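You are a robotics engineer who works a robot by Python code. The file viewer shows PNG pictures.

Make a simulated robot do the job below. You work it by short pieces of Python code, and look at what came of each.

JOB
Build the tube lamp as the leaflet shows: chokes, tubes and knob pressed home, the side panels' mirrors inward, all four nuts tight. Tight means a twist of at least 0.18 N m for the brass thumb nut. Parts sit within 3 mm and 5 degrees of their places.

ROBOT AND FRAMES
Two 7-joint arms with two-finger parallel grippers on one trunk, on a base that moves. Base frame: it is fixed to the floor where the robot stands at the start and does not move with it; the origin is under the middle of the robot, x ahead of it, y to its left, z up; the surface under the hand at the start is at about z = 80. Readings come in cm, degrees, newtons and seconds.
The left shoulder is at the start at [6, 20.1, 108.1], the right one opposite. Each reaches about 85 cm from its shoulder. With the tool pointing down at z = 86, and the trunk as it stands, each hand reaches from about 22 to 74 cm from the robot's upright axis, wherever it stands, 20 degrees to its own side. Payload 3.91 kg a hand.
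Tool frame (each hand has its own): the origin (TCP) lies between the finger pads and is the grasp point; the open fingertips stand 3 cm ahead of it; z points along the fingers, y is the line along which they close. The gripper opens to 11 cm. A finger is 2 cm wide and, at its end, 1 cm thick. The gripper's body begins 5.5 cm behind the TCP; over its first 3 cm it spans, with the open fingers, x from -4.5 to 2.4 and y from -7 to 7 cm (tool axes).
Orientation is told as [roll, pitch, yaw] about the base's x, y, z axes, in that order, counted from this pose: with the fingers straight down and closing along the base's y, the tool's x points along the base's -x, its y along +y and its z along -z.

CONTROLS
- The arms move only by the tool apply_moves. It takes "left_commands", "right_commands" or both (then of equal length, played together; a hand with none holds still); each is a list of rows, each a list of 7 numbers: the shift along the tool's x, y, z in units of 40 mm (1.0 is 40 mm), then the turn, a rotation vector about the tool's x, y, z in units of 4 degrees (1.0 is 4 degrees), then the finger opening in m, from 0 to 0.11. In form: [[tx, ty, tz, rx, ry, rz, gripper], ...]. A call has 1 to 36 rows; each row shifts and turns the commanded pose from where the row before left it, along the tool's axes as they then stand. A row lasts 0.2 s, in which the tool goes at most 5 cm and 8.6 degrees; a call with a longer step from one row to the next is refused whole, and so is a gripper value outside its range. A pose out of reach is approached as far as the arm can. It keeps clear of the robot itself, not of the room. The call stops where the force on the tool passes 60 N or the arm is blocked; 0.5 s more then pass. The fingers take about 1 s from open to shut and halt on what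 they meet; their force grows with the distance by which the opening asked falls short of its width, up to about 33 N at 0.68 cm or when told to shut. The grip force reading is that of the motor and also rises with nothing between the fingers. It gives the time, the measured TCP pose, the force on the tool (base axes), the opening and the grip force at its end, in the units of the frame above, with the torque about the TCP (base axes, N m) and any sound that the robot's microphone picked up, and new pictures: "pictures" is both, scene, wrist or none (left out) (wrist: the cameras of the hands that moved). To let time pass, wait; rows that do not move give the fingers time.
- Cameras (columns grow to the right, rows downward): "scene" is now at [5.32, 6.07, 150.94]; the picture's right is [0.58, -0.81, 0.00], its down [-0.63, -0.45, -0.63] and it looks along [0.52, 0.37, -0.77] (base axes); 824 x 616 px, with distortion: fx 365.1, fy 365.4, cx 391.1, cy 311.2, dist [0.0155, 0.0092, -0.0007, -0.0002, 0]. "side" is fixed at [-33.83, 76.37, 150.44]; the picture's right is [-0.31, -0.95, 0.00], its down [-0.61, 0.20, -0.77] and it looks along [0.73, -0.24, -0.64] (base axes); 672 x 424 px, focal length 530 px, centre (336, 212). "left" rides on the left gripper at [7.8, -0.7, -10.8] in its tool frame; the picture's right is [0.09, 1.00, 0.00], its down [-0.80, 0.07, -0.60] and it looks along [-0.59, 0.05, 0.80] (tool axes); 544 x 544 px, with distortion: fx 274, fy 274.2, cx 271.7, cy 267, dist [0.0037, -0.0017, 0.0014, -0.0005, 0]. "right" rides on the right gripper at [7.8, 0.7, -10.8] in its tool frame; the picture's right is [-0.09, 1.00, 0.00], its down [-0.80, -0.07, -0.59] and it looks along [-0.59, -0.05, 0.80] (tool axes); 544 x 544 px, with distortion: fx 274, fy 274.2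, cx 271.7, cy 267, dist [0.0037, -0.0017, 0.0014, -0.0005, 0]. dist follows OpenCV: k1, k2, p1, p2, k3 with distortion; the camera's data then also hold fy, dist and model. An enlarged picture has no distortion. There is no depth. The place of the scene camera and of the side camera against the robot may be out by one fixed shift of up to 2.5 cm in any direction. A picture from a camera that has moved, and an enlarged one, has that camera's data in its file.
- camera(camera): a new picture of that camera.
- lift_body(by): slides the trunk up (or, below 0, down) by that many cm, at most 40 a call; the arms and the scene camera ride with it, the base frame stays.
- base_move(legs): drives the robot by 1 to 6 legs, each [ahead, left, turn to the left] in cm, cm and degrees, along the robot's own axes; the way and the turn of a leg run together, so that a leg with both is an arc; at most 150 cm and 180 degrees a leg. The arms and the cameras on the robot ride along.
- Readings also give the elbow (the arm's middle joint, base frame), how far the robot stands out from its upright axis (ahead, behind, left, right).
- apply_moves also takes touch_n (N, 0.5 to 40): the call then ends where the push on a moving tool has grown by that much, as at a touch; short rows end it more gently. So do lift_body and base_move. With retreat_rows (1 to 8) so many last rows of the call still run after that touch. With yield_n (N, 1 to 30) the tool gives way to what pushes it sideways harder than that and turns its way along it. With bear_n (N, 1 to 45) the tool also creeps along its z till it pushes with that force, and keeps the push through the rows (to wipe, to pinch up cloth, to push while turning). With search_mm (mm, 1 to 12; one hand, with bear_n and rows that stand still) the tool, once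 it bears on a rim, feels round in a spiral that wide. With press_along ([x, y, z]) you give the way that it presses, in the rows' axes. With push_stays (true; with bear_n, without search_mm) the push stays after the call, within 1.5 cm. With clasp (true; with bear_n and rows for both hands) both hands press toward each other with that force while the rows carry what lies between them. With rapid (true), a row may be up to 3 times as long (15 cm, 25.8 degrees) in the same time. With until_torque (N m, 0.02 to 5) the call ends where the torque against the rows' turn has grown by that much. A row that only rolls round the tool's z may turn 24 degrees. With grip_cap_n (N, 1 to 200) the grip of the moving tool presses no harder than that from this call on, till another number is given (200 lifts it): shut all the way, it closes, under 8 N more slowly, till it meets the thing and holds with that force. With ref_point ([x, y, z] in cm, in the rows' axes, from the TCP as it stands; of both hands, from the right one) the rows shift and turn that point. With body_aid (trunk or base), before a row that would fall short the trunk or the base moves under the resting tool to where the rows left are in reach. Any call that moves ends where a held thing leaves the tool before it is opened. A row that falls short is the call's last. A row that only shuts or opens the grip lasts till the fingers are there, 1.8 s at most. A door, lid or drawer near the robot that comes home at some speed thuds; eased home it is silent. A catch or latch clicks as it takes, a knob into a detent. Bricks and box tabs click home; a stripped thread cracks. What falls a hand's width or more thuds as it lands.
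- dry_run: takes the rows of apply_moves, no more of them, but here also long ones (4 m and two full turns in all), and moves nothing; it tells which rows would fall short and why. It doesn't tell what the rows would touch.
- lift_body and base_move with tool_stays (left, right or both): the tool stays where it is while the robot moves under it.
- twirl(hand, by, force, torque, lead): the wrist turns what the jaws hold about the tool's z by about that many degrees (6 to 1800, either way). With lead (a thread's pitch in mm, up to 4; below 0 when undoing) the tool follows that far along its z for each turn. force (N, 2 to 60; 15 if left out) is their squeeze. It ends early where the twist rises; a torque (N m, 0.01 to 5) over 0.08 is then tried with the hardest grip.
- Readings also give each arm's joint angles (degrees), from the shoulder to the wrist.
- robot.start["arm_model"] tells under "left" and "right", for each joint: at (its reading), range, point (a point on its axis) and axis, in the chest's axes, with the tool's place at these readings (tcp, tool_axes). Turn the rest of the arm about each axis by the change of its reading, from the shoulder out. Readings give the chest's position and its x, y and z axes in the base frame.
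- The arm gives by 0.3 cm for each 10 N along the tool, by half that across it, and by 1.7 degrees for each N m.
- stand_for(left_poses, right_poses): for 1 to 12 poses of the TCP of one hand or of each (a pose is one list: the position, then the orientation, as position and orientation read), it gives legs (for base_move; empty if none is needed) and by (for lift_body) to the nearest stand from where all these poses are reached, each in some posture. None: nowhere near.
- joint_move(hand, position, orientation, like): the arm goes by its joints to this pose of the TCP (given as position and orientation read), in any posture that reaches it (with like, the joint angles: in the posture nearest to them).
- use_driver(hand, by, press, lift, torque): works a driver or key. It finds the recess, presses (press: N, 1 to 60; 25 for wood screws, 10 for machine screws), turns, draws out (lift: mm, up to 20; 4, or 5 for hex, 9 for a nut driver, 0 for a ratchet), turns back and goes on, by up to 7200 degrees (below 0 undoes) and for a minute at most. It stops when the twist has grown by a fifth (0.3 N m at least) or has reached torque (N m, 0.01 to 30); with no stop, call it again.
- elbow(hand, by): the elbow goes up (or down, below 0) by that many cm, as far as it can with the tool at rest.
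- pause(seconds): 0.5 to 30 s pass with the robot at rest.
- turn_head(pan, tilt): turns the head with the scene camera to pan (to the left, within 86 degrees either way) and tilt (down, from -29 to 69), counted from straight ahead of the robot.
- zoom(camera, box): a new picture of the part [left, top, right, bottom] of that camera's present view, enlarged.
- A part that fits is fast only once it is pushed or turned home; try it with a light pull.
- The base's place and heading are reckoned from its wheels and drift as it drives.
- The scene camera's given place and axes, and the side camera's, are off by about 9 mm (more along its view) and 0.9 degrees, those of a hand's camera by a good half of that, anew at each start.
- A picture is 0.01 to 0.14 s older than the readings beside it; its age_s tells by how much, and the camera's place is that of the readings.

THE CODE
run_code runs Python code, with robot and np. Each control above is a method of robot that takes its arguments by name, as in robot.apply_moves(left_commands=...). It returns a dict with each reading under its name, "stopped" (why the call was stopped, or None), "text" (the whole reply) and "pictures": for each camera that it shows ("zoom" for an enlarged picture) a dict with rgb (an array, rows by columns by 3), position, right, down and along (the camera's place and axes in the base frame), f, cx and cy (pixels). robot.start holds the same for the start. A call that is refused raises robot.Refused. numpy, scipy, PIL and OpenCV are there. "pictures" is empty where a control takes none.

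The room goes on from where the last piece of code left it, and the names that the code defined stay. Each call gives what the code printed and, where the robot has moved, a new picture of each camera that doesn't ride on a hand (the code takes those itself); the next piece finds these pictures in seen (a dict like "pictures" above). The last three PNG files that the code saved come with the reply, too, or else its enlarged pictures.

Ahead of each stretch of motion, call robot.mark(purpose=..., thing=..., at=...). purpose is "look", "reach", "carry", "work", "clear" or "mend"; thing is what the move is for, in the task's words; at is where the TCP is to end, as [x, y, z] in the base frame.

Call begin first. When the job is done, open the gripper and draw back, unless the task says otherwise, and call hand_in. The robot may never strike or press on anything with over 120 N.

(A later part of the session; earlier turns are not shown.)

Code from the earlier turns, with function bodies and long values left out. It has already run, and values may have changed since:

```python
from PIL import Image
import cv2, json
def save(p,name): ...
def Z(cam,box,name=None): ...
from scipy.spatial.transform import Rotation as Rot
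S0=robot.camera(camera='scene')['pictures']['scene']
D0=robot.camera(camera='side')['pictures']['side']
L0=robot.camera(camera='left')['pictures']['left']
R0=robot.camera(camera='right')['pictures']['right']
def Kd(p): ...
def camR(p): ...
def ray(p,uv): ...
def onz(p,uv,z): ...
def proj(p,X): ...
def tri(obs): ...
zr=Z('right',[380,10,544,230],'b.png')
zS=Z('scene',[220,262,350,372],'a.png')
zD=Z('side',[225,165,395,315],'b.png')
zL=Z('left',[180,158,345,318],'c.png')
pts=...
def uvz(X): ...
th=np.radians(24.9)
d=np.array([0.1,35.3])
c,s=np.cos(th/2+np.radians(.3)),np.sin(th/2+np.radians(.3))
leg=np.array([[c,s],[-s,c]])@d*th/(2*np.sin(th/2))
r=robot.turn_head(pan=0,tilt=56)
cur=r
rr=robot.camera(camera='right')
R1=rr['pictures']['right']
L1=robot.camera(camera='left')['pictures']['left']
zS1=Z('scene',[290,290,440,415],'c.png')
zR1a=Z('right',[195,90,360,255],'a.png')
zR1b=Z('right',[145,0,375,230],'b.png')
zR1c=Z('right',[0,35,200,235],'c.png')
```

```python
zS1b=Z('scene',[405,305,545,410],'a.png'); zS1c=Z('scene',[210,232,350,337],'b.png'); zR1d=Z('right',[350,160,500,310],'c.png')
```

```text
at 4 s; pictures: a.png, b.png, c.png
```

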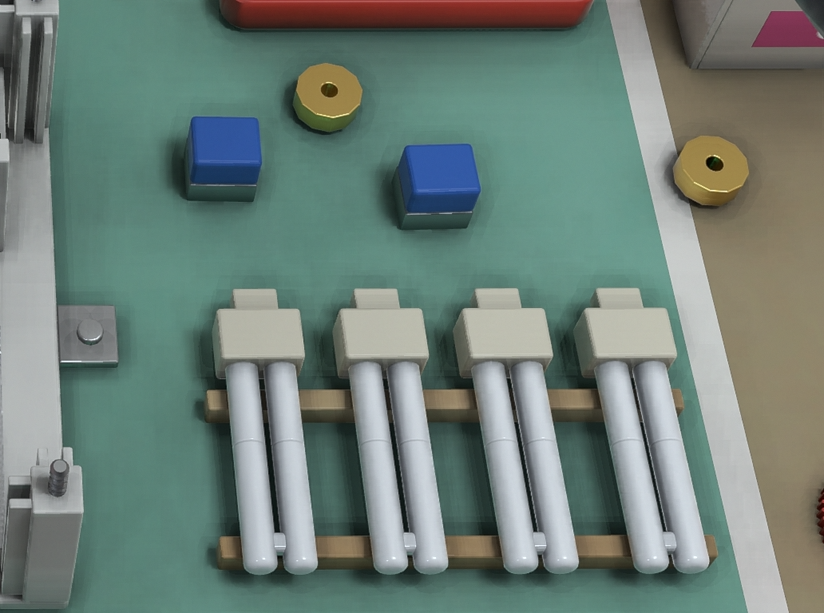

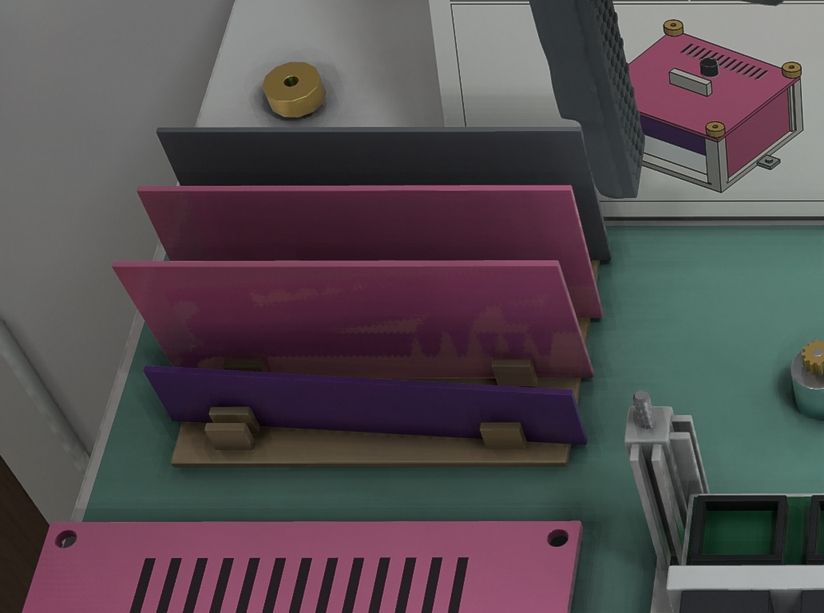

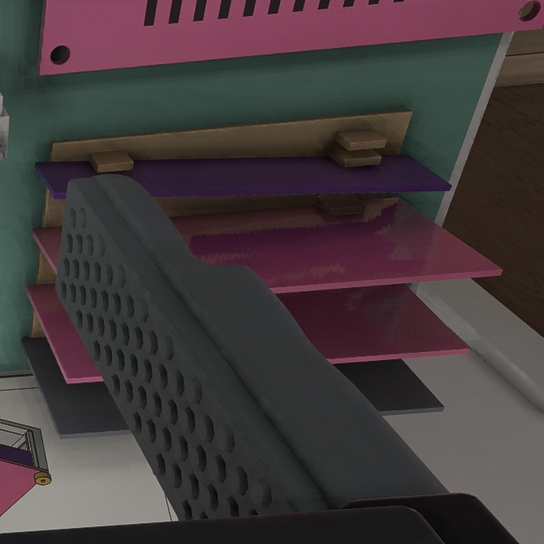

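```python
from scipy.optimize import least_squares
def crops(items,name,half=20,sc=5,cols=5):
    tiles=[]
    for lab,p,uv in items:
        M=np.array([[sc,0,(half-uv[0])*sc],[0,sc,(half-uv[1])*sc]],float)
        t=cv2.warpAffine(p['rgb'],M,(2*half*sc,2*half*sc),flags=cv2.INTER_CUBIC)
        c=half*sc
        for a,b in (((c-12,c),(c-4,c)),((c+4,c),(c+12,c)),((c,c-12),(c,c-4)),((c,c+4),(c,c+12))): cv2.line(t,a,b,(255,0,0),1)
        cv2.putText(t,f'{lab} {uv[0]:.0f},{uv[1]:.0f}',(2,12),0,0.42,(255,255,0),1)
        tiles.append(t)
    while len(tiles)%cols: tiles.append(np.zeros_like(tiles[0]))
    Image.fromarray(np.vstack([np.hstack(tiles[i:i+cols]) for i in range(0,len(tiles),cols)])).save(name)
OBS=[]  # (name, cam, stand, picture, uv)
def add(cam,stand,p,**kw):
    for n,uv in kw.items():
        for i,o in enumerate(OBS):
            if o[0]==n and o[3] is p: OBS.pop(i);break
        OBS.append((n,cam,stand,p,uv))
for n,(a,b,c) in pts.items():
    add('scene',0,zS,**{n:a});add('side',0,zD,**{n:b});add('left',0,zL,**{n:c})
add('scene',1,zS1,sBL=(188,48),sBR=(637,48),sFL=(131,467),sFR=(655,466),shaft=(408,164),tabL=(153,352),tabR=(680,351),knob=(524,68),motor=(337,13),wallL=(211,208),wallR=(612,208),lidBR=(118,167),lidFR=(56,566))
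add('right',1,zR1a,shaft=(254,244),sBR=(35,414),sBL=(508,374),knob=(184,424),motor=(362,464),tabL=(521,62),nut1=(88,529),wallR=(41,232),wallL=(471,189))
add('right',1,zR1b,sFR=(29,71),sFL=(520,9),tabR=(103,298),lidBR=(523,414))
add('right',1,zR1c,nut2=(395,454),nut3=(136,421))
add('scene',1,zS1b,nut2=(329,90),nut3=(714,163))
add('scene',1,zS1c,lidBL=(66,539),nut4=(291,81))
add('right',1,zR1d,lidBL=(529,11))
add('scene',0,zS,lidBR=(240,159),lidFR=(47,484),nut1=(808,64))
add('side',0,zD,lidBR=(85,272),nut1=(270,48),nut2=(457,52),nut3=(609,2))
add('left',0,zL,lidFR=(492,14),nut2=(52,474))
it=[(o[0]+o[1][0]+str(o[2]),o[3],o[4]) for o in OBS]
print(len(it))
crops(it[:25],'a.png');crops(it[25:50],'b.png');crops(it[50:],'c.png')
```

```text
75
at 4 s; pictures: a.png, b.png, c.png
```

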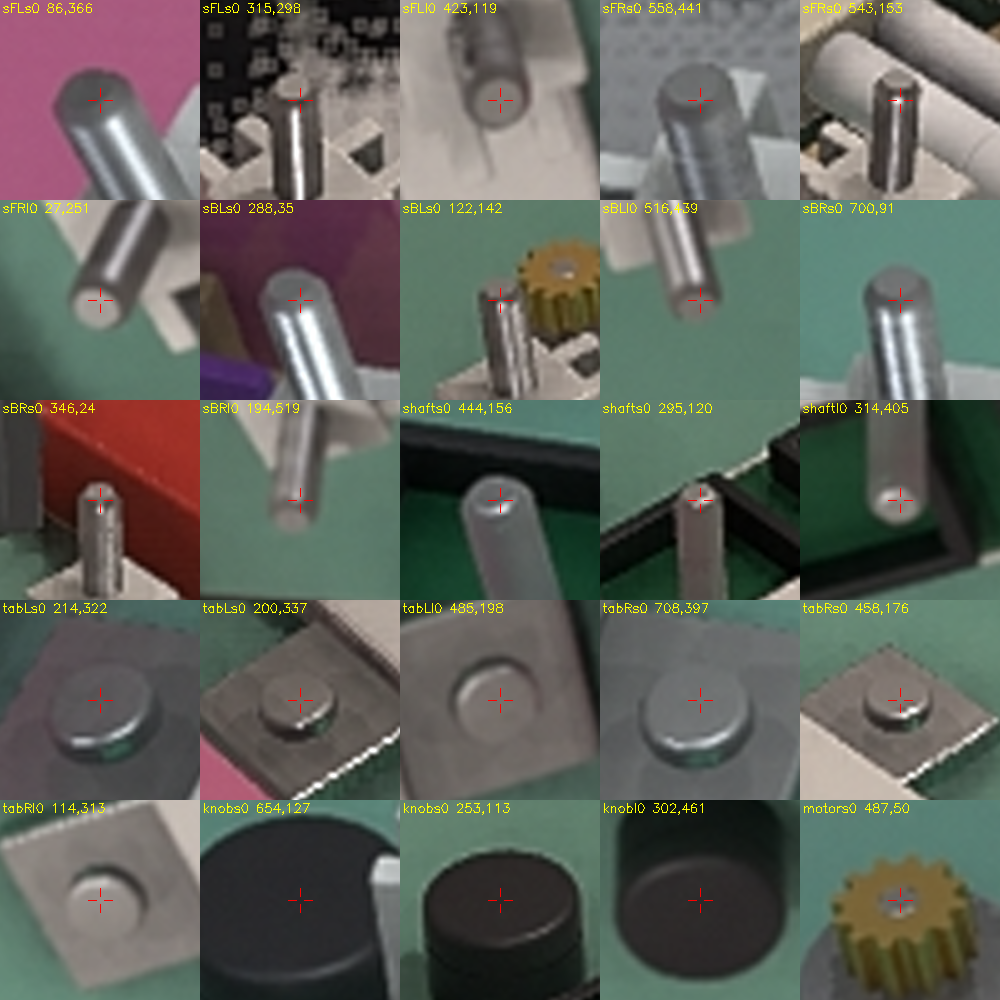

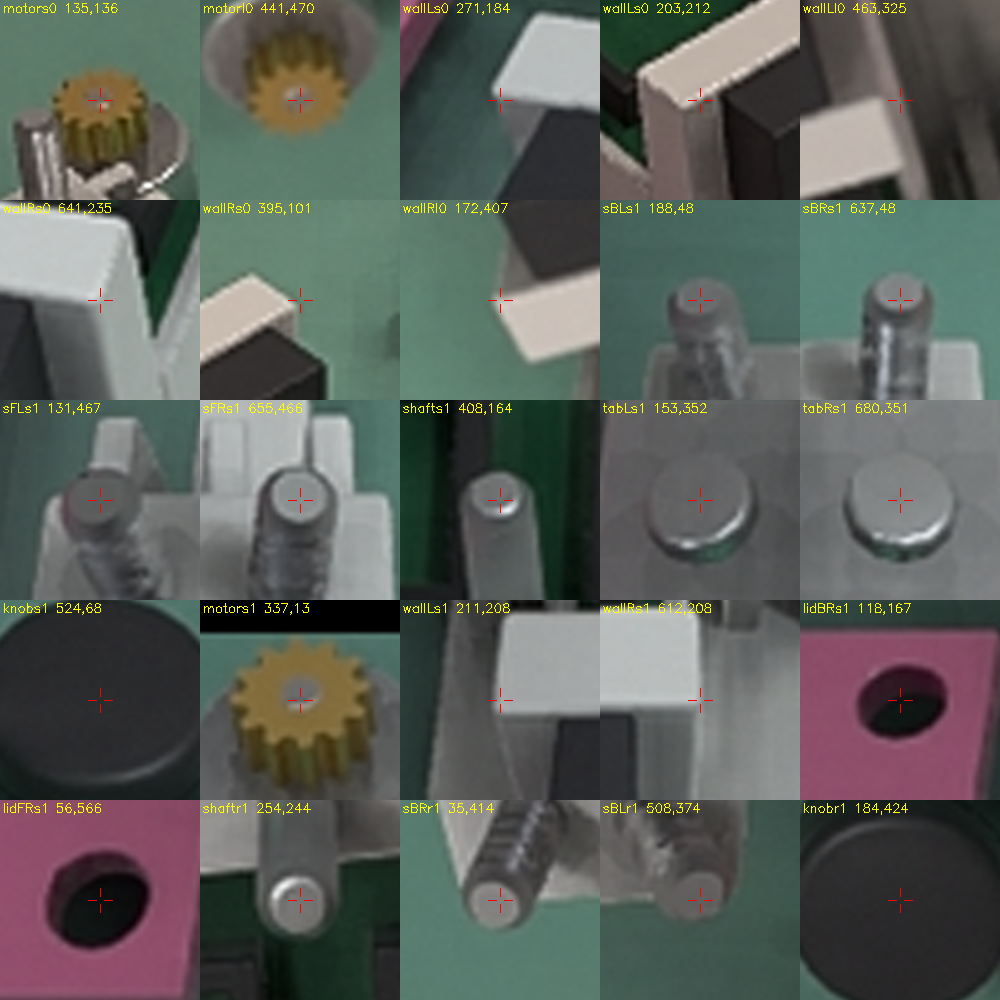

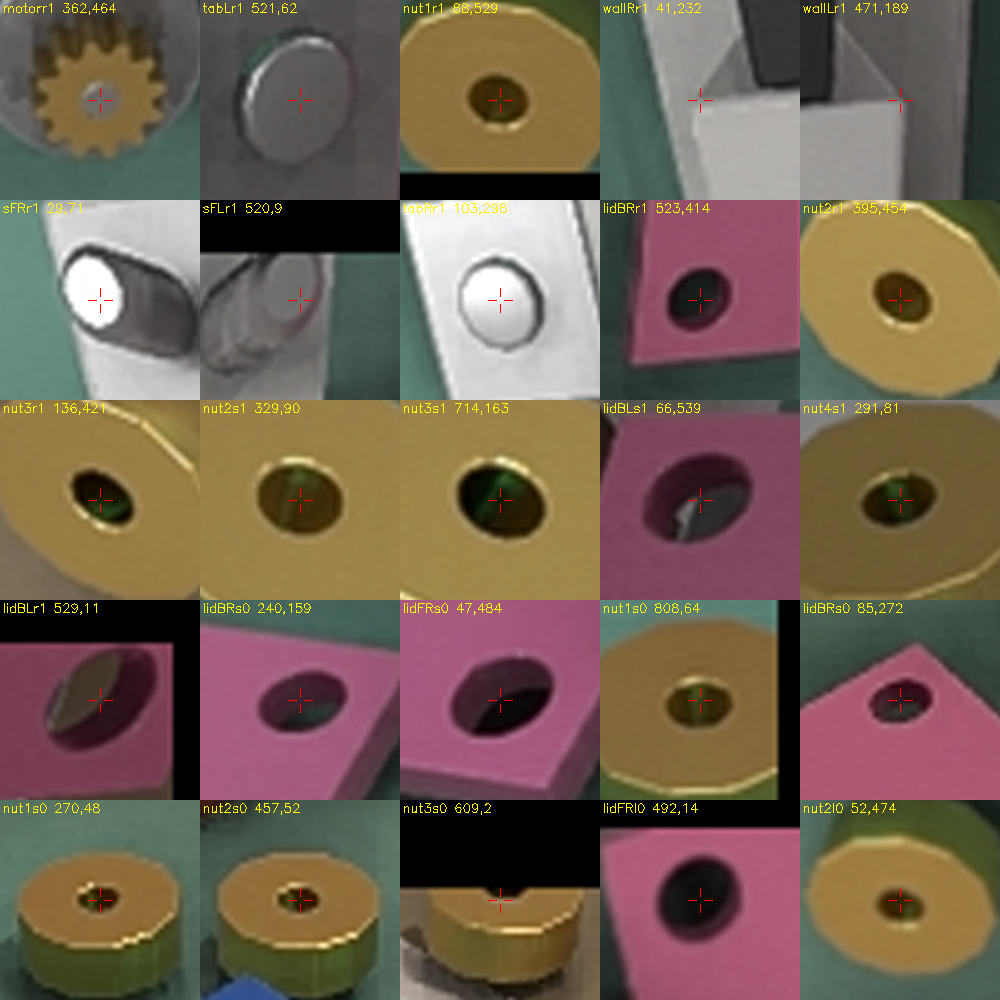

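```python
corr={0:(-1,-2),1:(-1,-2.5),2:(0,0),3:(-.5,-2.5),4:(-.5,-3),5:(-.5,1),6:(-1,-3),7:(-.5,-2),8:(-.5,1.5),9:(-.3,-3),10:(0,-1.7),11:(-1.3,3.5),12:(-1,-1),13:(0,-1),14:(0,1),
15:(.5,1),16:(-.7,0),17:(-1,1),18:(-.7,1),19:(-.7,0),20:(0,1.3),21:(-1,-1),22:(.5,0),23:(0,3),24:(-.5,0),26:(-.7,-.5),27:(-1,-.5),28:(-3,1),29:(-3.5,-.5),30:(-1,1),31:(-1,1),32:(-.5,.3),
33:(.3,-.3),34:(-.3,-.3),35:(0,-.5),36:(-.5,-.5),37:(-.5,-1),38:(0,-.7),39:(0,-1),40:(0,-2),41:(0,-1.5),42:(-.5,2.5),43:(0,1.5),44:(.3,.3),45:(-.3,0),46:(-.5,0),47:(-.7,.5),48:(-1,-1),49:(.3,2.5),
51:(-.5,-.3),53:(-1.5,1.7),54:(.3,0),55:(-1.5,-1),56:(-1.5,-2),57:(-.7,.5),61:(0,-.7),62:(0,-.5),63:(-.5,-.3),64:(-.3,-.5),66:(.5,.3),67:(.3,-.7),72:(0,-2.5)}
for i,dv in corr.items():
    o=OBS[i];OBS[i]=o[:4]+((o[4][0]+dv[0],o[4][1]+dv[1]),)
CAMS=['scene','side','left','right']
CAL={c:np.zeros(6) for c in CAMS}; CAL['shift']=np.zeros(3); STAND={0:np.zeros(3),1:np.zeros(3)}
HEAD={0:0.3,1:25.4}; REF=1
def Rz(a): return Rot.from_euler('z',a,degrees=True).as_matrix()
def pose_of(cam,stand,p,cal=None,st=None):
    cal=cal or CAL; st=st or STAND
    R=camR(p); o=np.array(p['position'],float); e=cal[cam]
    o=o+R@e[:3]; R=R@Rot.from_rotvec(np.radians(e[3:])).as_matrix()
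    if cam=='scene': o=o+Rz(HEAD[stand])@cal['shift']
    if cam=='side': return o+cal['shift'],R
    s=st[stand]; Q=Rz(s[2]); c=np.array([0,35.,0])
    return Q@(o-c)+c+np.array([s[0],s[1],0]),Q@R
def fix(cam,p,stand=None):
    o,R=pose_of(cam,REF if stand is None else stand,p); q=dict(p); q.update(position=o,right=R[:,0],down=R[:,1],along=R[:,2]); return q
def norm(p,uv):
    K,d=Kd(p); return cv2.undistortPoints(np.array([[uv]],float),K,d)[0,0]
PT={}
def BA(extra=None,verbose=True):
    names=[n for n in dict.fromkeys(o[0] for o in OBS) if sum(o[0]==n for o in OBS)>=2]
    obs=[o for o in OBS if o[0] in names]
    for n in names:
        PT[n]=tri([(fix(o[1],o[3],o[2]),o[4]) for o in obs if o[0]==n])[0]
    sts=[s for s in STAND if s!=REF]
    pics={}
    for o in obs: pics.setdefault(id(o[3]),[]).append(o)
    G=[(g[0][1],g[0][2],g[0][3],np.array([names.index(o[0]) for o in g]),np.array([norm(o[3],o[4]) for o in g])) for g in pics.values()]
    x0=np.concatenate([CAL[c] for c in CAMS]+[CAL['shift']]+[STAND[s] for s in sts]+[np.zeros(6*len(G))]+[PT[n] for n in names])
    def un(x):
        cal={c:x[6*i:6*i+6] for i,c in enumerate(CAMS)};cal['shift']=x[24:27];k=27
        st={REF:np.zeros(3)}
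        for s in sts: st[s]=x[k:k+3];k+=3
        J=x[k:k+6*len(G)].reshape(-1,6);k+=6*len(G)
        return cal,st,J,x[k:].reshape(-1,3)
    def res(x,parts=False):
        cal,st,J,P=un(x);out=[]
        for (cam,s,p,idx,nn),j in zip(G,J):
            o,R=pose_of(cam,s,p,cal,st); o=o+j[:3];R=R@Rot.from_rotvec(np.radians(j[3:])).as_matrix()
            Xc=(P[idx]-o)@R; out.append(((Xc[:,:2]/Xc[:,2:]-nn)*p['f']).ravel()/1.0)
        if parts: return out
        for c in CAMS:
            k=1 if c in('scene','side') else .55
            out.append(cal[c]/(k*np.array([.5,.5,.8,.55,.55,.55])))
        out.append(cal['shift']/1.0)
        for s in sts: out.append(st[s]/np.array([.7,.7,.5]))
        out.append((J/np.array([.03,.03,.03,.06,.06,.06])).ravel())
        if extra: out.append(extra(cal,dict(zip(names,P))))
        return np.concatenate(out)
    so=least_squares(res,x0,loss='soft_l1',f_scale=2.)
    cal,st,J,P=un(so.x); CAL.update({k:v.copy() for k,v in cal.items()});STAND.update({k:v.copy() for k,v in st.items()})
    for n,X in zip(names,P): PT[n]=X.copy()
    cov=np.linalg.pinv(so.jac.T@so.jac); sd=np.sqrt(np.diag(cov)); sc,_,_,sP=un(sd)
    if verbose:
        for k in CAL: print(k,CAL[k],'+-',sc[k])
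        print(STAND)
        for g,rr,j in zip(G,res(so.x,True),J): print(g[0],g[1],len(g[3]),'rms',round(float(np.sqrt(np.mean(rr**2))),2),'max',names[g[3][np.argmax(abs(rr))//2]],round(float(abs(rr).max()),1),j)
        for n,X,s in zip(names,P,sP): print(n,uvz(X),s)
def flat(cal,P):
    o=[]
    for grp in (['sFL','sFR','sBL','sBR'],['tabL','tabR'],['wallL','wallR'],['lidBR','lidFR','lidBL'],['nut1','nut2','nut3']):
        z=np.array([P[n][2] for n in grp if n in P]); o.append((z-z.mean())/.03)
    return np.concatenate(o)
BA(flat)
```

```text
scene [-0.06 -0.43  0.16  1.05  0.1   0.23] +- [0.35 0.36 0.49 0.15 0.17 0.17]
side [ 0.49  0.15 -0.19  0.17 -0.09 -0.21] +- [0.4  0.4  0.6  0.18 0.2  0.18]
left [-0.08 -0.08  0.04 -0.12  0.06 -0.13] +- [0.25 0.23 0.32 0.18 0.19 0.19]
right [ 0.09  0.1   0.12  0.05 -0.22  0.42] +- [0.25 0.23 0.32 0.19 0.17 0.19]
shift [-0.28 -0.48  0.56] +- [0.38 0.37 0.51]
{0: array([ 0.17, -0.04,  0.56]), 1: array([0., 0., 0.])}
scene 0 14 rms 0.31 max wallR 0.7 [ 0.    0.    0.    0.02 -0.    0.  ]
side 0 15 rms 0.38 max wallL 0.9 [-0. -0. -0.  0. -0. -0.]
left 0 13 rms 0.39 max nut2 0.9 [-0.   -0.   -0.   -0.    0.   -0.01]
scene 1 13 rms 0.27 max tabR 0.6 [-0. -0.  0. -0.  0. -0.]
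right 1 9 rms 0.29 max shaft 0.6 [ 0.    0.    0.01 -0.   -0.01  0.01]
right 1 4 rms 0.25 max tabR 0.3 [ 0.    0.   -0.01 -0.01  0.   -0.  ]
right 1 2 rms 0.22 max nut2 0.4 [-0.   -0.   -0.    0.01 -0.    0.  ]
scene 1 2 rms 0.16 max nut2 0.2 [-0.    0.   -0.   -0.01 -0.01 -0.  ]
scene 1 1 rms 0.04 max lidBL 0.0 [ 0.   -0.    0.    0.01  0.    0.  ]
right 1 1 rms 0.03 max lidBL 0.0 [-0.  0.  0.  0.  0. -0.]
sFL [48.23 46.38 90.14] [0.27 0.25 0.4 ]
sFR [48.29 27.48 90.13] [0.31 0.3  0.4 ]
sBL [67.13 46.45 90.12] [0.34 0.26 0.4 ]
sBR [67.16 27.55 90.13] [0.38 0.28 0.4 ]
shaft [61.34 36.97 90.08] [0.33 0.26 0.41]
tabL [57.65 48.4  80.79] [0.3  0.26 0.46]
tabR [57.71 25.53 80.79] [0.35 0.3  0.46]
knob [72.4  32.41 81.62] [0.41 0.28 0.47]
motor [74.54 41.31 83.1 ] [0.39 0.28 0.46]
wallL [60.86 45.29 87.23] [0.31 0.26 0.42]
wallR [60.95 28.66 87.22] [0.35 0.29 0.42]
lidBR [66.57 50.93 81.73] [0.33 0.27 0.46]
lidFR [47.68 50.87 81.74] [0.28 0.25 0.46]
nut1 [78.21 26.22 81.4 ] [0.46 0.3  0.48]
nut2 [67.8  15.81 81.4 ] [0.44 0.34 0.48]
nut3 [64.49  1.52 81.4 ] [0.47 0.42 0.48]
lidBL [66.51 69.83 81.73] [0.31 0.36 0.46]
at 4 s; pictures: none, as the robot has not moved
```

```python
ang=np.radians(25.38); U=np.array([np.cos(ang),np.sin(ang),0]);V=np.array([-np.sin(ang),np.cos(ang),0]); W=np.array([0,0,1.])
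def xyz(a): return a[0]*U+a[1]*V+a[2]*W
def T2(*obs):
    X,e=tri([(fix(c,p,s),uv) for c,s,p,uv in obs]); return uvz(X),e
def OZ(c,p,uv,z,s=None): return uvz(onz(fix(c,p,s),uv,z))
def OU(c,p,uv,u,s=None):
    o,v=ray(fix(c,p,s),uv); return uvz(o+v*(u-o@U)/(v@U))
def OV(c,p,uv,vv,s=None):
    o,v=ray(fix(c,p,s),uv); return uvz(o+v*(vv-o@V)/(v@V))
zS2=Z('scene',[322,305,410,360],'a.png'); zR2=Z('right',[205,120,275,200],'b.png'); zR3=Z('right',[270,115,345,195],'c.png')
for n in ['sFL','sFR','sBL','sBR','shaft']: print(n,uvz(PT[n]))
```

```text
sFL [48.38 46.23 90.14]
sFR [48.38 27.32 90.13]
sBL [67.28 46.24 90.12]
sBR [67.25 27.34 90.13]
shaft [61.46 36.78 90.08]
at 4 s; pictures: a.png, b.png, c.png
```

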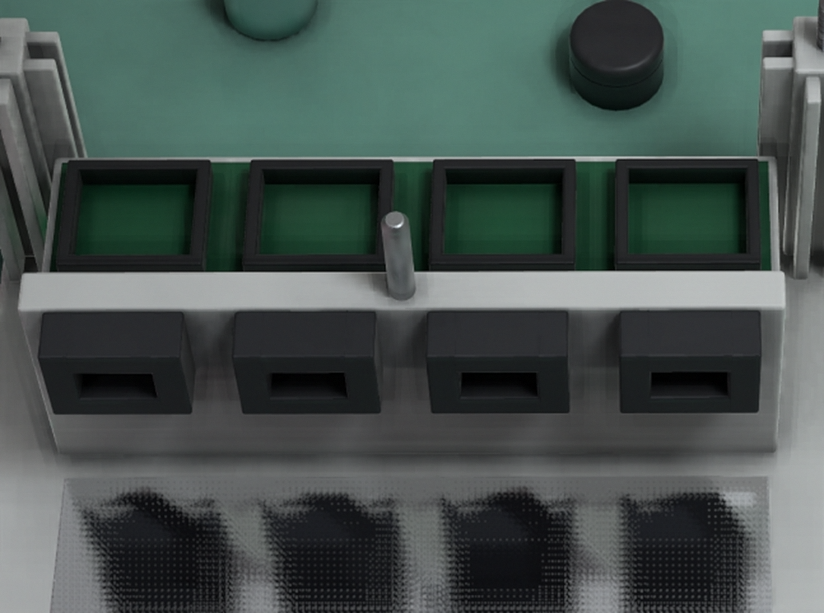

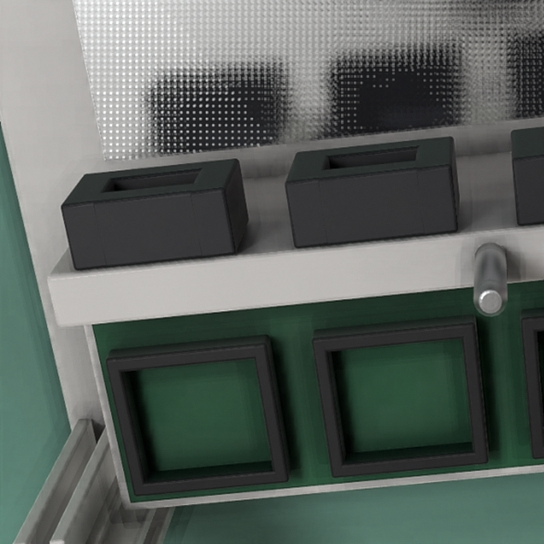

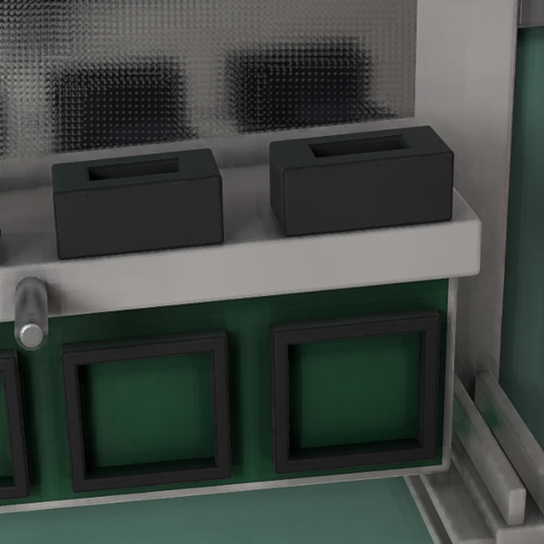

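```python
zD2=Z('side',[232,190,342,260],'a.png')
def bright(p,name,g=0.5):
    Image.fromarray((255*(p['rgb']/255.)**g).astype(np.uint8)).save(name)
bright(zD2,'a.png'); bright(zS2,'b.png'); bright(zR2,'c.png')
```

```text
at 4 s; pictures: a.png, b.png, c.png
```

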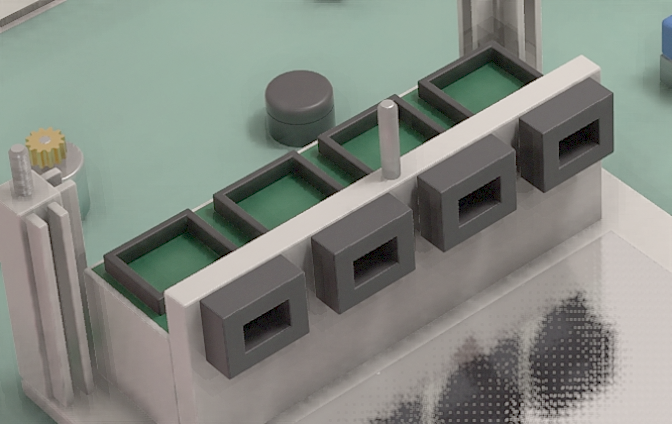

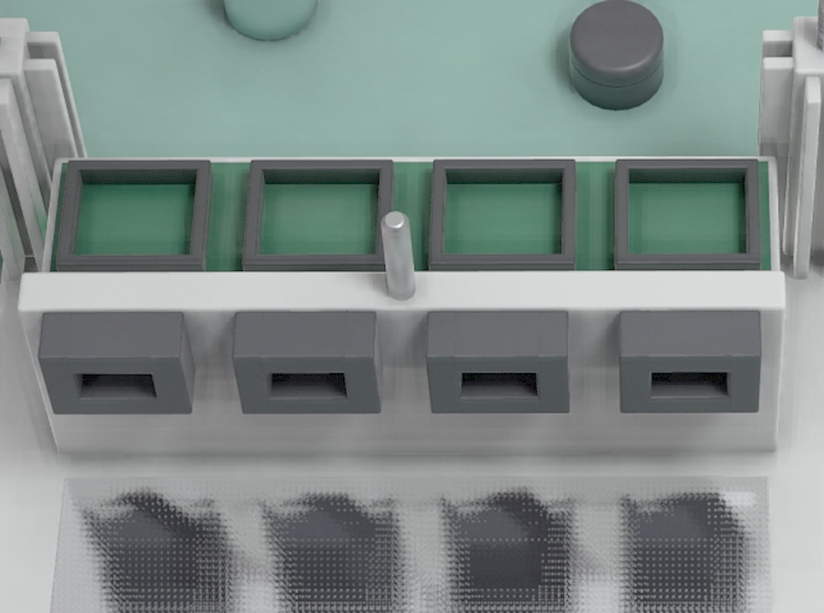

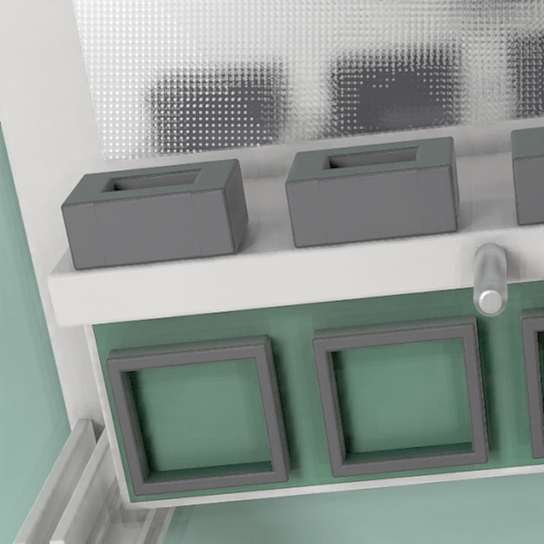

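```python
s=lambda uv,p=None:('scene',1,p or zS2,uv); d_=lambda uv:('side',1,zD2,uv); r_=lambda uv,p=None:('right',1,p or zR2,uv)
print('shaft',T2(s((394,219)),d_((387,103)),r_((490,299))))
print('sock1(left) hole TL',T2(s((77,374)),d_((243,325)),r_((308,145),zR3)) if 0 else T2(s((77,374)),d_((243,325))))
print('sock1 hole TR',T2(s((154,374)),d_((289,299))),'BL',T2(s((81,398)),d_((245,350))),'BR',T2(s((158,398)),d_((291,324))))
print('sock4 hole TL',T2(s((651,373)),d_((558,140)),r_((194,182))),'TR',T2(s((728,372)),d_((599,118)),r_((101,191))),'BL',T2(s((651,397)),d_((558,163))),'BR',T2(s((727,397)),d_((598,140))))
print('sock4 outer TL',T2(s((620,355)),d_((543,133)),r_((224,189))),'TR',T2(s((761,355)),d_((614,92)),r_((62,205))),'BL',T2(s((621,412)),d_((543,194))))
print('sock1 outer TL',T2(s((39,357)),d_((224,318))),'BL',T2(s((54,414)),d_((229,378))))
print('pock4 outer BL',T2(s((615,160)),d_((418,82)),r_((289,481))),'BR',T2(s((759,159)),d_((491,41)),r_((137,496))),'FL',T2(s((615,262)),r_((265,343))),'FR',T2(s((761,261)),r_((107,359))))
print('pock4 inner BL',T2(s((629,169)),r_((273,471))),'BR',T2(s((745,169)),r_((149,483))),'FL',T2(s((629,253)),r_((253,357))),'FR',T2(s((747,252)),r_((124,371))))
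print('pock1 outer BL',T2(s((67,161)),d_((103,258)),r_((436,457),zR3)),'BR',T2(s((211,161)),d_((187,209)),r_((275,472),zR3)),'FR',T2(s((204,264)),r_((271,332),zR3)))
print('pock floor',T2(s((630,182)),r_((270,460))), 'wall back',T2(s((23,273)),d_((165,289)),r_((479,274),zR3)))
b=lambda uv:('scene',1,zS1b,uv); c_=lambda uv:('right',1,zR1c,uv)
print('choke1 top FL',T2(b((190,168)),c_((470,375))),'FR',T2(b((261,168)),c_((417,380))),'BL',T2(b((192,118)),c_((476,418))),'BR',T2(b((258,118)),c_((426,422))))
print('tube1 base top FL',T2(b((220,343)),c_((400,217))),'FR',T2(b((304,343)),c_((346,222))),'BL',T2(b((218,309)),c_((412,262))),'BR',T2(b((299,309)),c_((360,268))))
print('plug',T2(b((234,290)),c_((411,284))),T2(b((276,290)),c_((384,287))))
```

```text
shaft (array([61.46, 36.79, 90.09]), [0.02, 0.01, 0.02])
sock1(left) hole TL (array([59.87, 43.84, 86.45]), [0.02, 0.02])
sock1 hole TR (array([59.83, 42.16, 86.48]), [0.0, 0.0]) BL (array([59.83, 43.88, 85.49]), [0.02, 0.02]) BR (array([59.8 , 42.18, 85.5 ]), [0.01, 0.01])
sock4 hole TL (array([59.8 , 31.39, 86.57]), [0.04, 0.03, 0.04]) TR (array([59.79, 29.67, 86.55]), [0.01, 0.01, 0.01]) BL (array([59.8 , 31.36, 85.59]), [0.05, 0.05]) BR (array([59.76, 29.69, 85.63]), [0.04, 0.04])
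sock4 outer TL (array([59.82, 32.03, 87.23]), [0.02, 0.02, 0.03]) TR (array([59.82, 29.  , 87.22]), [0.03, 0.01, 0.04]) BL (array([59.89, 32.01, 84.66]), [0.01, 0.01])
sock1 outer TL (array([59.8 , 44.54, 87.24]), [0.01, 0.01]) BL (array([59.81, 44.57, 84.81]), [0.01, 0.01])
pock4 outer BL (array([65.88, 32.15, 85.81]), [0.0, 0.04, 0.04]) BR (array([65.97, 28.88, 85.7 ]), [0.04, 0.02, 0.05]) FL (array([63.02, 32.15, 85.94]), [0.01, 0.01]) FR (array([63.09, 28.9 , 85.83]), [0.05, 0.05])
pock4 inner BL (array([65.73, 31.84, 85.65]), [0.01, 0.01]) BR (array([65.78, 29.18, 85.55]), [0.02, 0.02]) FL (array([63.3 , 31.85, 85.87]), [0.02, 0.02]) FR (array([63.36, 29.2 , 85.8 ]), [0.03, 0.03])
pock1 outer BL (array([65.88, 44.72, 85.76]), [0.03, 0.05, 0.02]) BR (array([65.91, 41.43, 85.75]), [0.01, 0.02, 0.02]) FR (array([63.04, 41.38, 85.87]), [0.01, 0.01])
pock floor (array([65.58, 31.8 , 85.36]), [0.01, 0.01]) wall back (array([61.92, 45.1 , 87.31]), [0.01, 0.01, 0.02])
choke1 top FL (array([63.68, 21.56, 82.14]), [0.22, 0.22]) FR (array([63.47, 18.88, 82.61]), [0.1, 0.1]) BL (array([66.06, 21.21, 82.03]), [0.11, 0.11]) BR (array([65.69, 18.73, 82.75]), [0.01, 0.01])
tube1 base top FL (array([55.66, 21.22, 83.73]), [0.13, 0.13]) FR (array([55.72, 18.33, 83.42]), [0.25, 0.25]) BL (array([57.63, 20.87, 82.75]), [0.05, 0.05]) BR (array([57.73, 17.98, 82.45]), [0.02, 0.02])
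plug (array([58.73, 20.15, 82.07]), [0.02, 0.02]) (array([58.78, 18.62, 81.94]), [0.01, 0.01])
at 4 s; pictures: none, as the robot has not moved
```

```python
def sub(p,box,sc):
    x0,y0,x1,y1=box; M=np.array([[sc,0,-x0*sc],[0,sc,-y0*sc]],float)
    q=dict(p); q['rgb']=cv2.warpAffine(p['rgb'],M,(int((x1-x0)*sc),int((y1-y0)*sc)),flags=cv2.INTER_CUBIC)
    q['f']=p['f']*sc; q['fy']=p.get('fy',p['f'])*sc; q['cx']=(p['cx']-x0)*sc; q['cy']=(p['cy']-y0)*sc; return q
qD=sub(zD,[410,20,672,230],3.5); save(qD,'a.png')
qS=sub(zS1b,[170,100,500,430],3); save(qS,'b.png')
qR=sub(zr,[0,150,544,544],1.8); save(qR,'c.png')
```

```text
at 4 s; pictures: a.png, b.png, c.png
```

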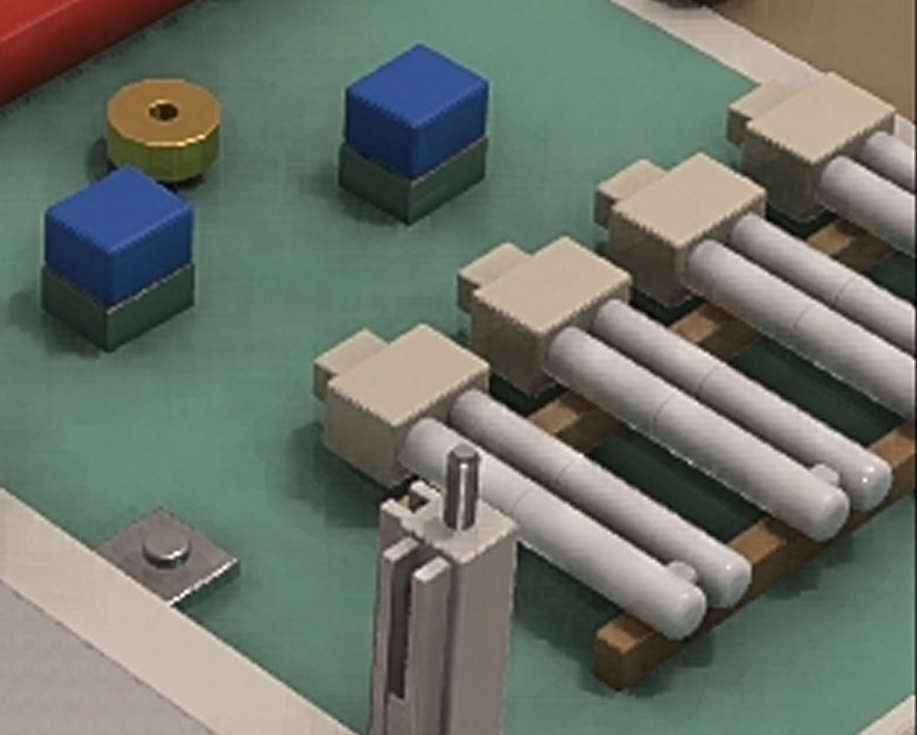

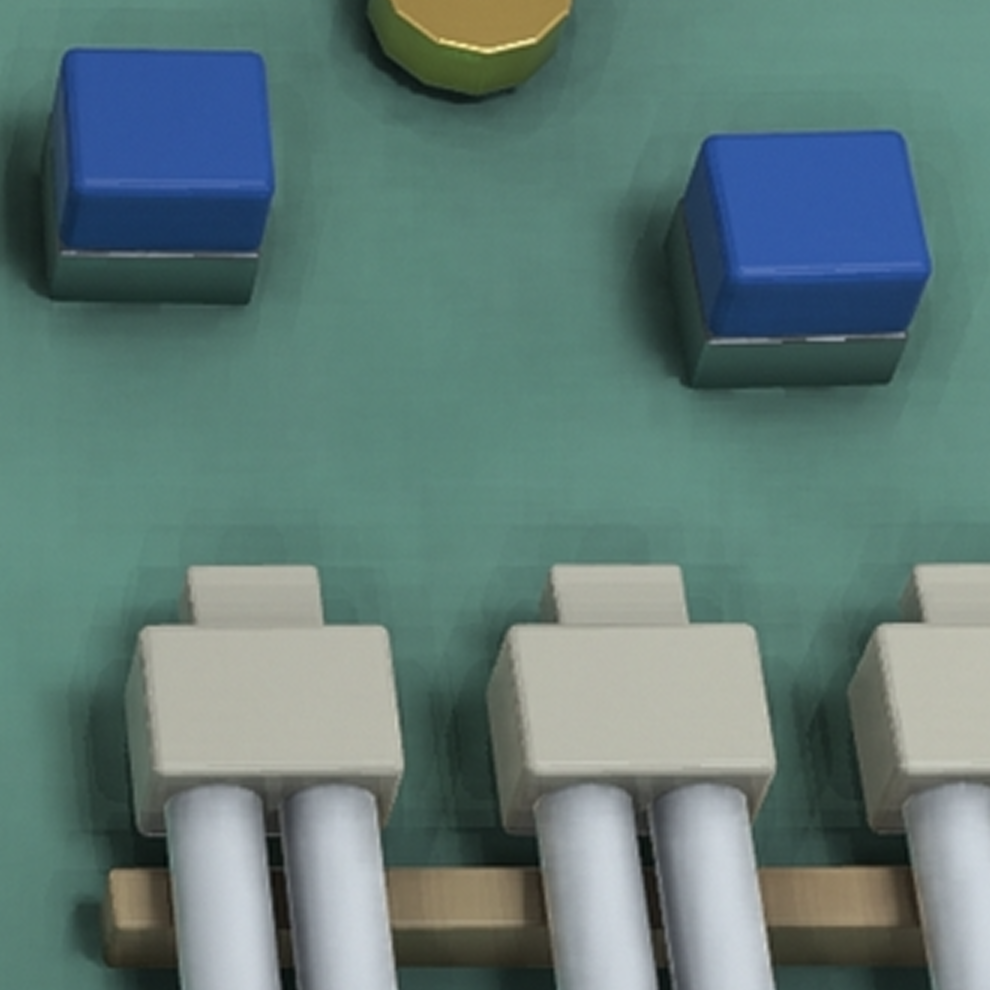

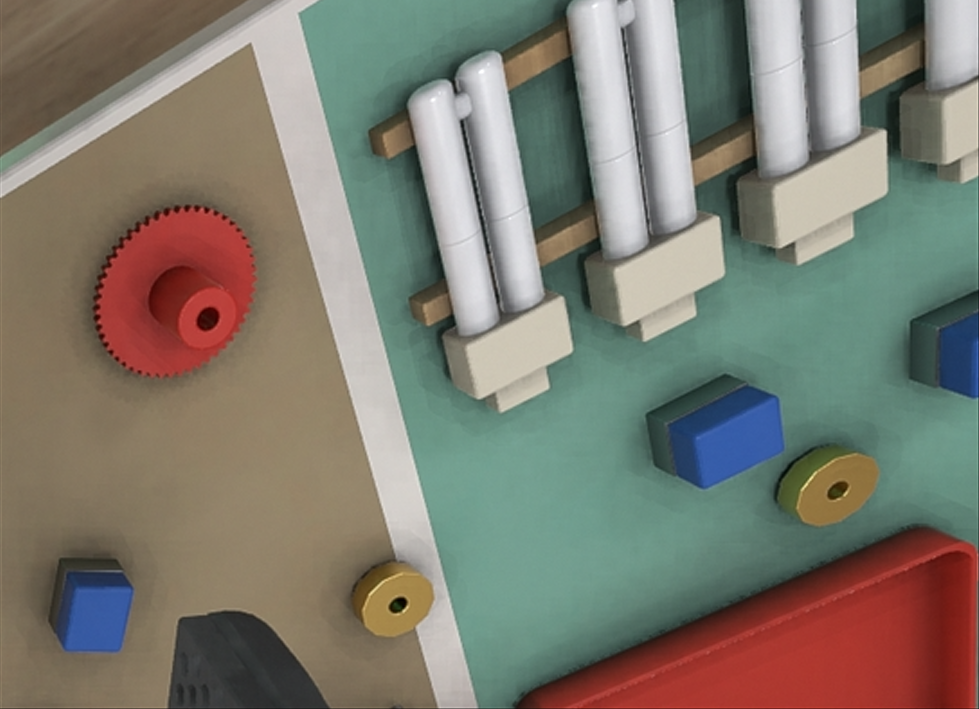

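```python
D=lambda uv:('side',0,qD,uv); Sq=lambda uv:('scene',1,qS,uv)
print('c1 top BL',T2(D((45,209)),Sq((64,49))),'BR',T2(D((130,165)),Sq((264,51))),'FR',T2(D((193,204)),Sq((275,191))),'FL',T2(D((112,252)),Sq((68,188))))
print('c1 bot FL',T2(D((108,350)),Sq((52,301))),'FR',T2(D((194,299)),Sq((251,304))),'mid FL',T2(D((109,306)),Sq((60,252))),'midFR',T2(D((195,260)),Sq((260,255))))
print('c2 top BL',T2(D((345,90)),Sq((705,135))),'BR',T2(D((420,42)),Sq((904,130))),'FR',T2(D((490,79)),Sq((932,268))),'FL',T2(D((415,127)),Sq((727,274))))
print('c2 bot FL',T2(D((408,223)),Sq((692,388))),'FR',T2(D((484,172)),Sq((891,383))))
print('t1 top BL',T2(D((325,383)),Sq((141,626))),'BR',T2(D((426,323)),Sq((388,625))),'FR',T2(D((489,366)),Sq((404,770))),'FL',T2(D((394,427)),Sq((158,772))),'botFL',T2(D((391,487)),Sq((141,837))))
print('t1 plug BL',T2(D((314,363)),Sq((188,567))),'BR',T2(D((367,330)),Sq((319,566))))
print('t2 top BL',T2(D((471,293)),Sq((509,625))),'BR',T2(D((567,236)),Sq((755,623))),'FR',T2(D((630,276)),Sq((776,769))),'FL',T2(D((537,335)),Sq((528,771))))
print('t1 tips',T2(D((690,618)),('scene',1,zS1b,(260,564))),T2(D((734,583)),('scene',1,zS1b,(301,563))))
print('rail',T2(D((620,686)),('scene',1,zS1b,(219,569))),T2(D((622,652)),('scene',1,zS1b,(222,553))))
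for uv in [(218,309),(299,309),(304,343),(220,343),(340,309),(421,308),(428,343),(346,343),(461,308),(543,308),(553,343),(470,343),(584,308),(667,308),(678,343),(594,343)]: print(OZ('scene',zS1b,uv,82.75),end=' ')
```

```text
c1 top BL (array([65.73, 21.26, 82.81]), [0.0, 0.0]) BR (array([65.76, 18.72, 82.68]), [0.02, 0.02]) FR (array([63.67, 18.8 , 82.79]), [0.03, 0.03]) FL (array([63.56, 21.38, 82.96]), [0.02, 0.02])
c1 bot FL (array([63.64, 21.31, 80.16]), [0.03, 0.03]) FR (array([63.55, 18.79, 80.25]), [0.04, 0.04]) mid FL (array([63.62, 21.33, 81.4 ]), [0.02, 0.02]) midFR (array([63.59, 18.8 , 81.34]), [0.01, 0.01])
c2 top BL (array([64.5 , 13.31, 82.68]), [0.01, 0.01]) BR (array([64.55, 10.82, 82.73]), [0.01, 0.01]) FR (array([62.47, 10.8 , 82.82]), [0.01, 0.01]) FL (array([62.36, 13.35, 82.85]), [0.03, 0.03])
c2 bot FL (array([62.36, 13.3 , 80.14]), [0.03, 0.03]) FR (array([62.37, 10.81, 80.27]), [0.04, 0.04])
t1 top BL (array([57.67, 20.93, 82.63]), [0.01, 0.01]) BR (array([57.63, 17.98, 82.66]), [0.02, 0.02]) FR (array([55.8 , 17.98, 82.57]), [0.01, 0.01]) FL (array([55.76, 20.88, 82.59]), [0.0, 0.0]) botFL (array([55.69, 20.92, 81.04]), [0.01, 0.01])
t1 plug BL (array([58.68, 20.23, 82.19]), [0.01, 0.01]) BR (array([58.67, 18.65, 82.22]), [0.02, 0.02])
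t2 top BL (array([57.66, 16.55, 82.65]), [0.0, 0.0]) BR (array([57.65, 13.61, 82.65]), [0.03, 0.03]) FR (array([55.79, 13.62, 82.61]), [0.01, 0.01]) FL (array([55.77, 16.54, 82.61]), [0.02, 0.02])
t1 tips (array([48.44, 20.11, 81.74]), [0.07, 0.07]) (array([48.46, 18.75, 81.82]), [0.05, 0.05])
rail (array([48.93, 21.32, 80.27]), [0.03, 0.03]) (array([49.11, 21.27, 81.09]), [0.05, 0.05])
[57.59 20.91 82.75] [57.58 18.02 82.75] [56.24 17.99 82.75] [56.24 20.95 82.75] [57.58 16.56 82.75] [57.61 13.67 82.75] [56.23 13.61 82.75] [56.23 16.5  82.75] [57.61 12.24 82.75] [57.6   9.31 82.75] [56.22  9.19 82.75] [56.22 12.12 82.75] [57.6   7.85 82.75] [57.59  4.88 82.75] [56.2   4.78 82.75] [56.21  7.74 82.75]
at 4 s; pictures: none, as the robot has not moved
```

```python
zF=Z('scene',[285,190,420,280],'a.png'); zFa=Z('right',[110,205,200,295]); zFb=Z('right',[350,190,440,280])
def toolR(o): return Rot.from_euler('xyz',o,degrees=True).as_matrix()@np.diag([-1.,1,-1])
def drawpts(p,X,col=(255,0,0),img=None):
    img=p['rgb'].copy() if img is None else img
    for u,v in proj(p,X):
        if abs(u)<5000 and abs(v)<5000: cv2.drawMarker(img,(int(round(u)),int(round(v))),col,cv2.MARKER_CROSS,9,1)
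    return img
def fingerpts(r,h):
    P=np.array(r[h+'_position']);R=toolR(r[h+'_orientation']);g=r[h+'_finger_gap']/2
    return np.array([P+R@np.array([x,s*(g+t),z]) for s in(-1,1) for x in(-1,1) for t in (0,1) for z in (3,1,-1)])
F=fingerpts(cur,'right')
def gam(im,g=.6): return (255*(im/255.)**g).astype(np.uint8)
Image.fromarray(drawpts(fix('scene',zF),F,img=gam(zF['rgb']))).save('a.png')
Image.fromarray(np.hstack([drawpts(fix('right',q),F,img=gam(q['rgb'])) for q in(zFa,zFb)])).save('b.png')
zFl=Z('side',[0,260,140,400]); Image.fromarray(drawpts(fix('side',zFl),fingerpts(cur,'left'),img=gam(zFl['rgb']))).save('c.png')
```

```text
at 4 s; pictures: a.png, b.png, c.png
```

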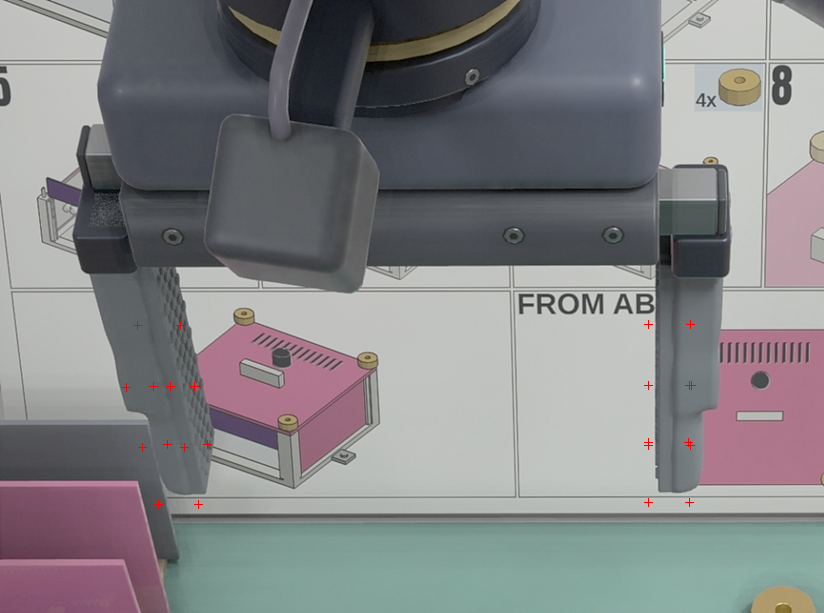

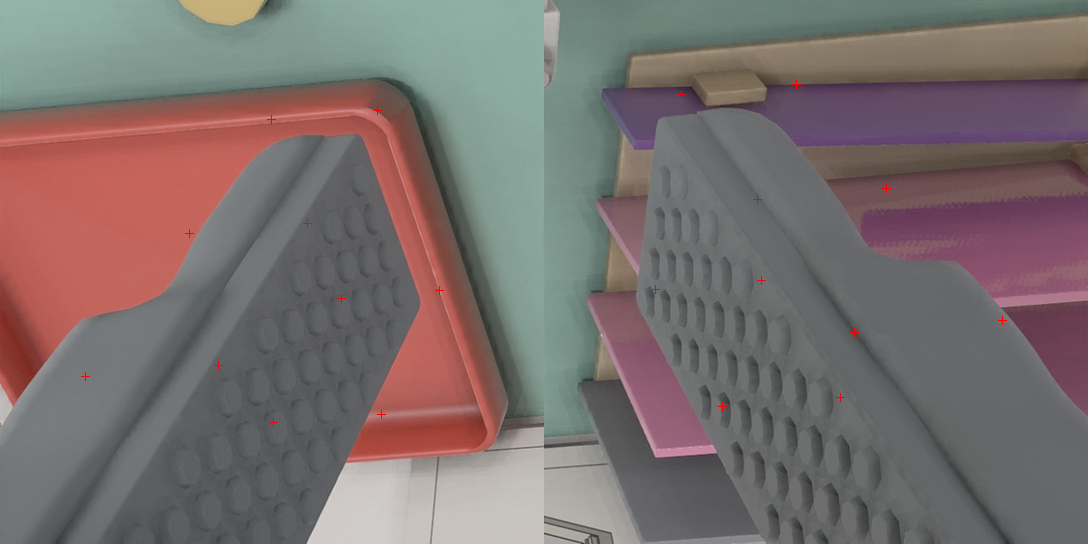

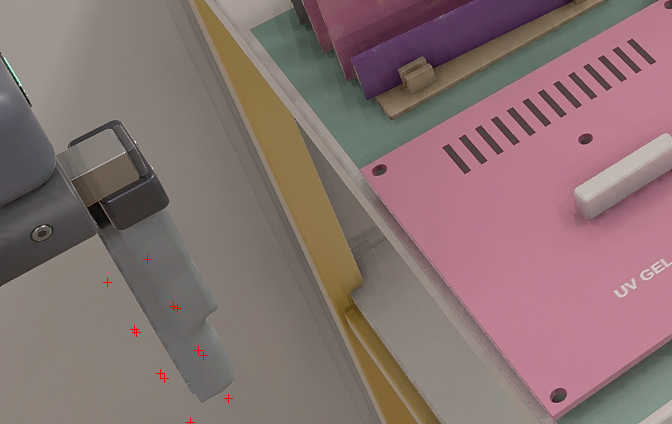

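```python
zLa=Z('left',[115,195,205,285]); zLb=Z('left',[340,210,430,300])
Image.fromarray(np.hstack([gam(q['rgb']) for q in(zLa,zLb)])).save('a.png')
zRs1=Z('right',[60,290,180,400]);zRs2=Z('right',[340,275,460,385]);zLs1=Z('left',[70,285,190,395]);zLs2=Z('left',[345,300,465,410])
it=[]
for nm,q,src,uvs in (('R',zRs1,R1,[(83,349),(159,343)]),('R',zRs2,R1,[(359,331),(445,326)]),('L',zLs1,L1,[(91,335),(174,339)]),('L',zLs2,L1,[(367,351),(443,355)])):
    for uv in uvs:
        o,v=ray(src,uv); it.append((nm,q,tuple(proj(q,o+10*v)[0])))
crops([(a,dict(b,rgb=gam(b['rgb'])),c) for a,b,c in it],'b.png',half=50,sc=2,cols=4)
crops([('',dict(q,rgb=gam(q['rgb'])),uv) for q,uv in [(zF,(172,236)),(zF,(513,235)),(zF,(612,235)),(zF,(659,491)),(zF,(207,493)),(zF,(214,430)),(zFa,(361,135)),(zFa,(421,303)),(zFb,(114,118)),(zFb,(92,300))]],'c.png')
```

```text
at 4 s; pictures: a.png, b.png, c.png
```

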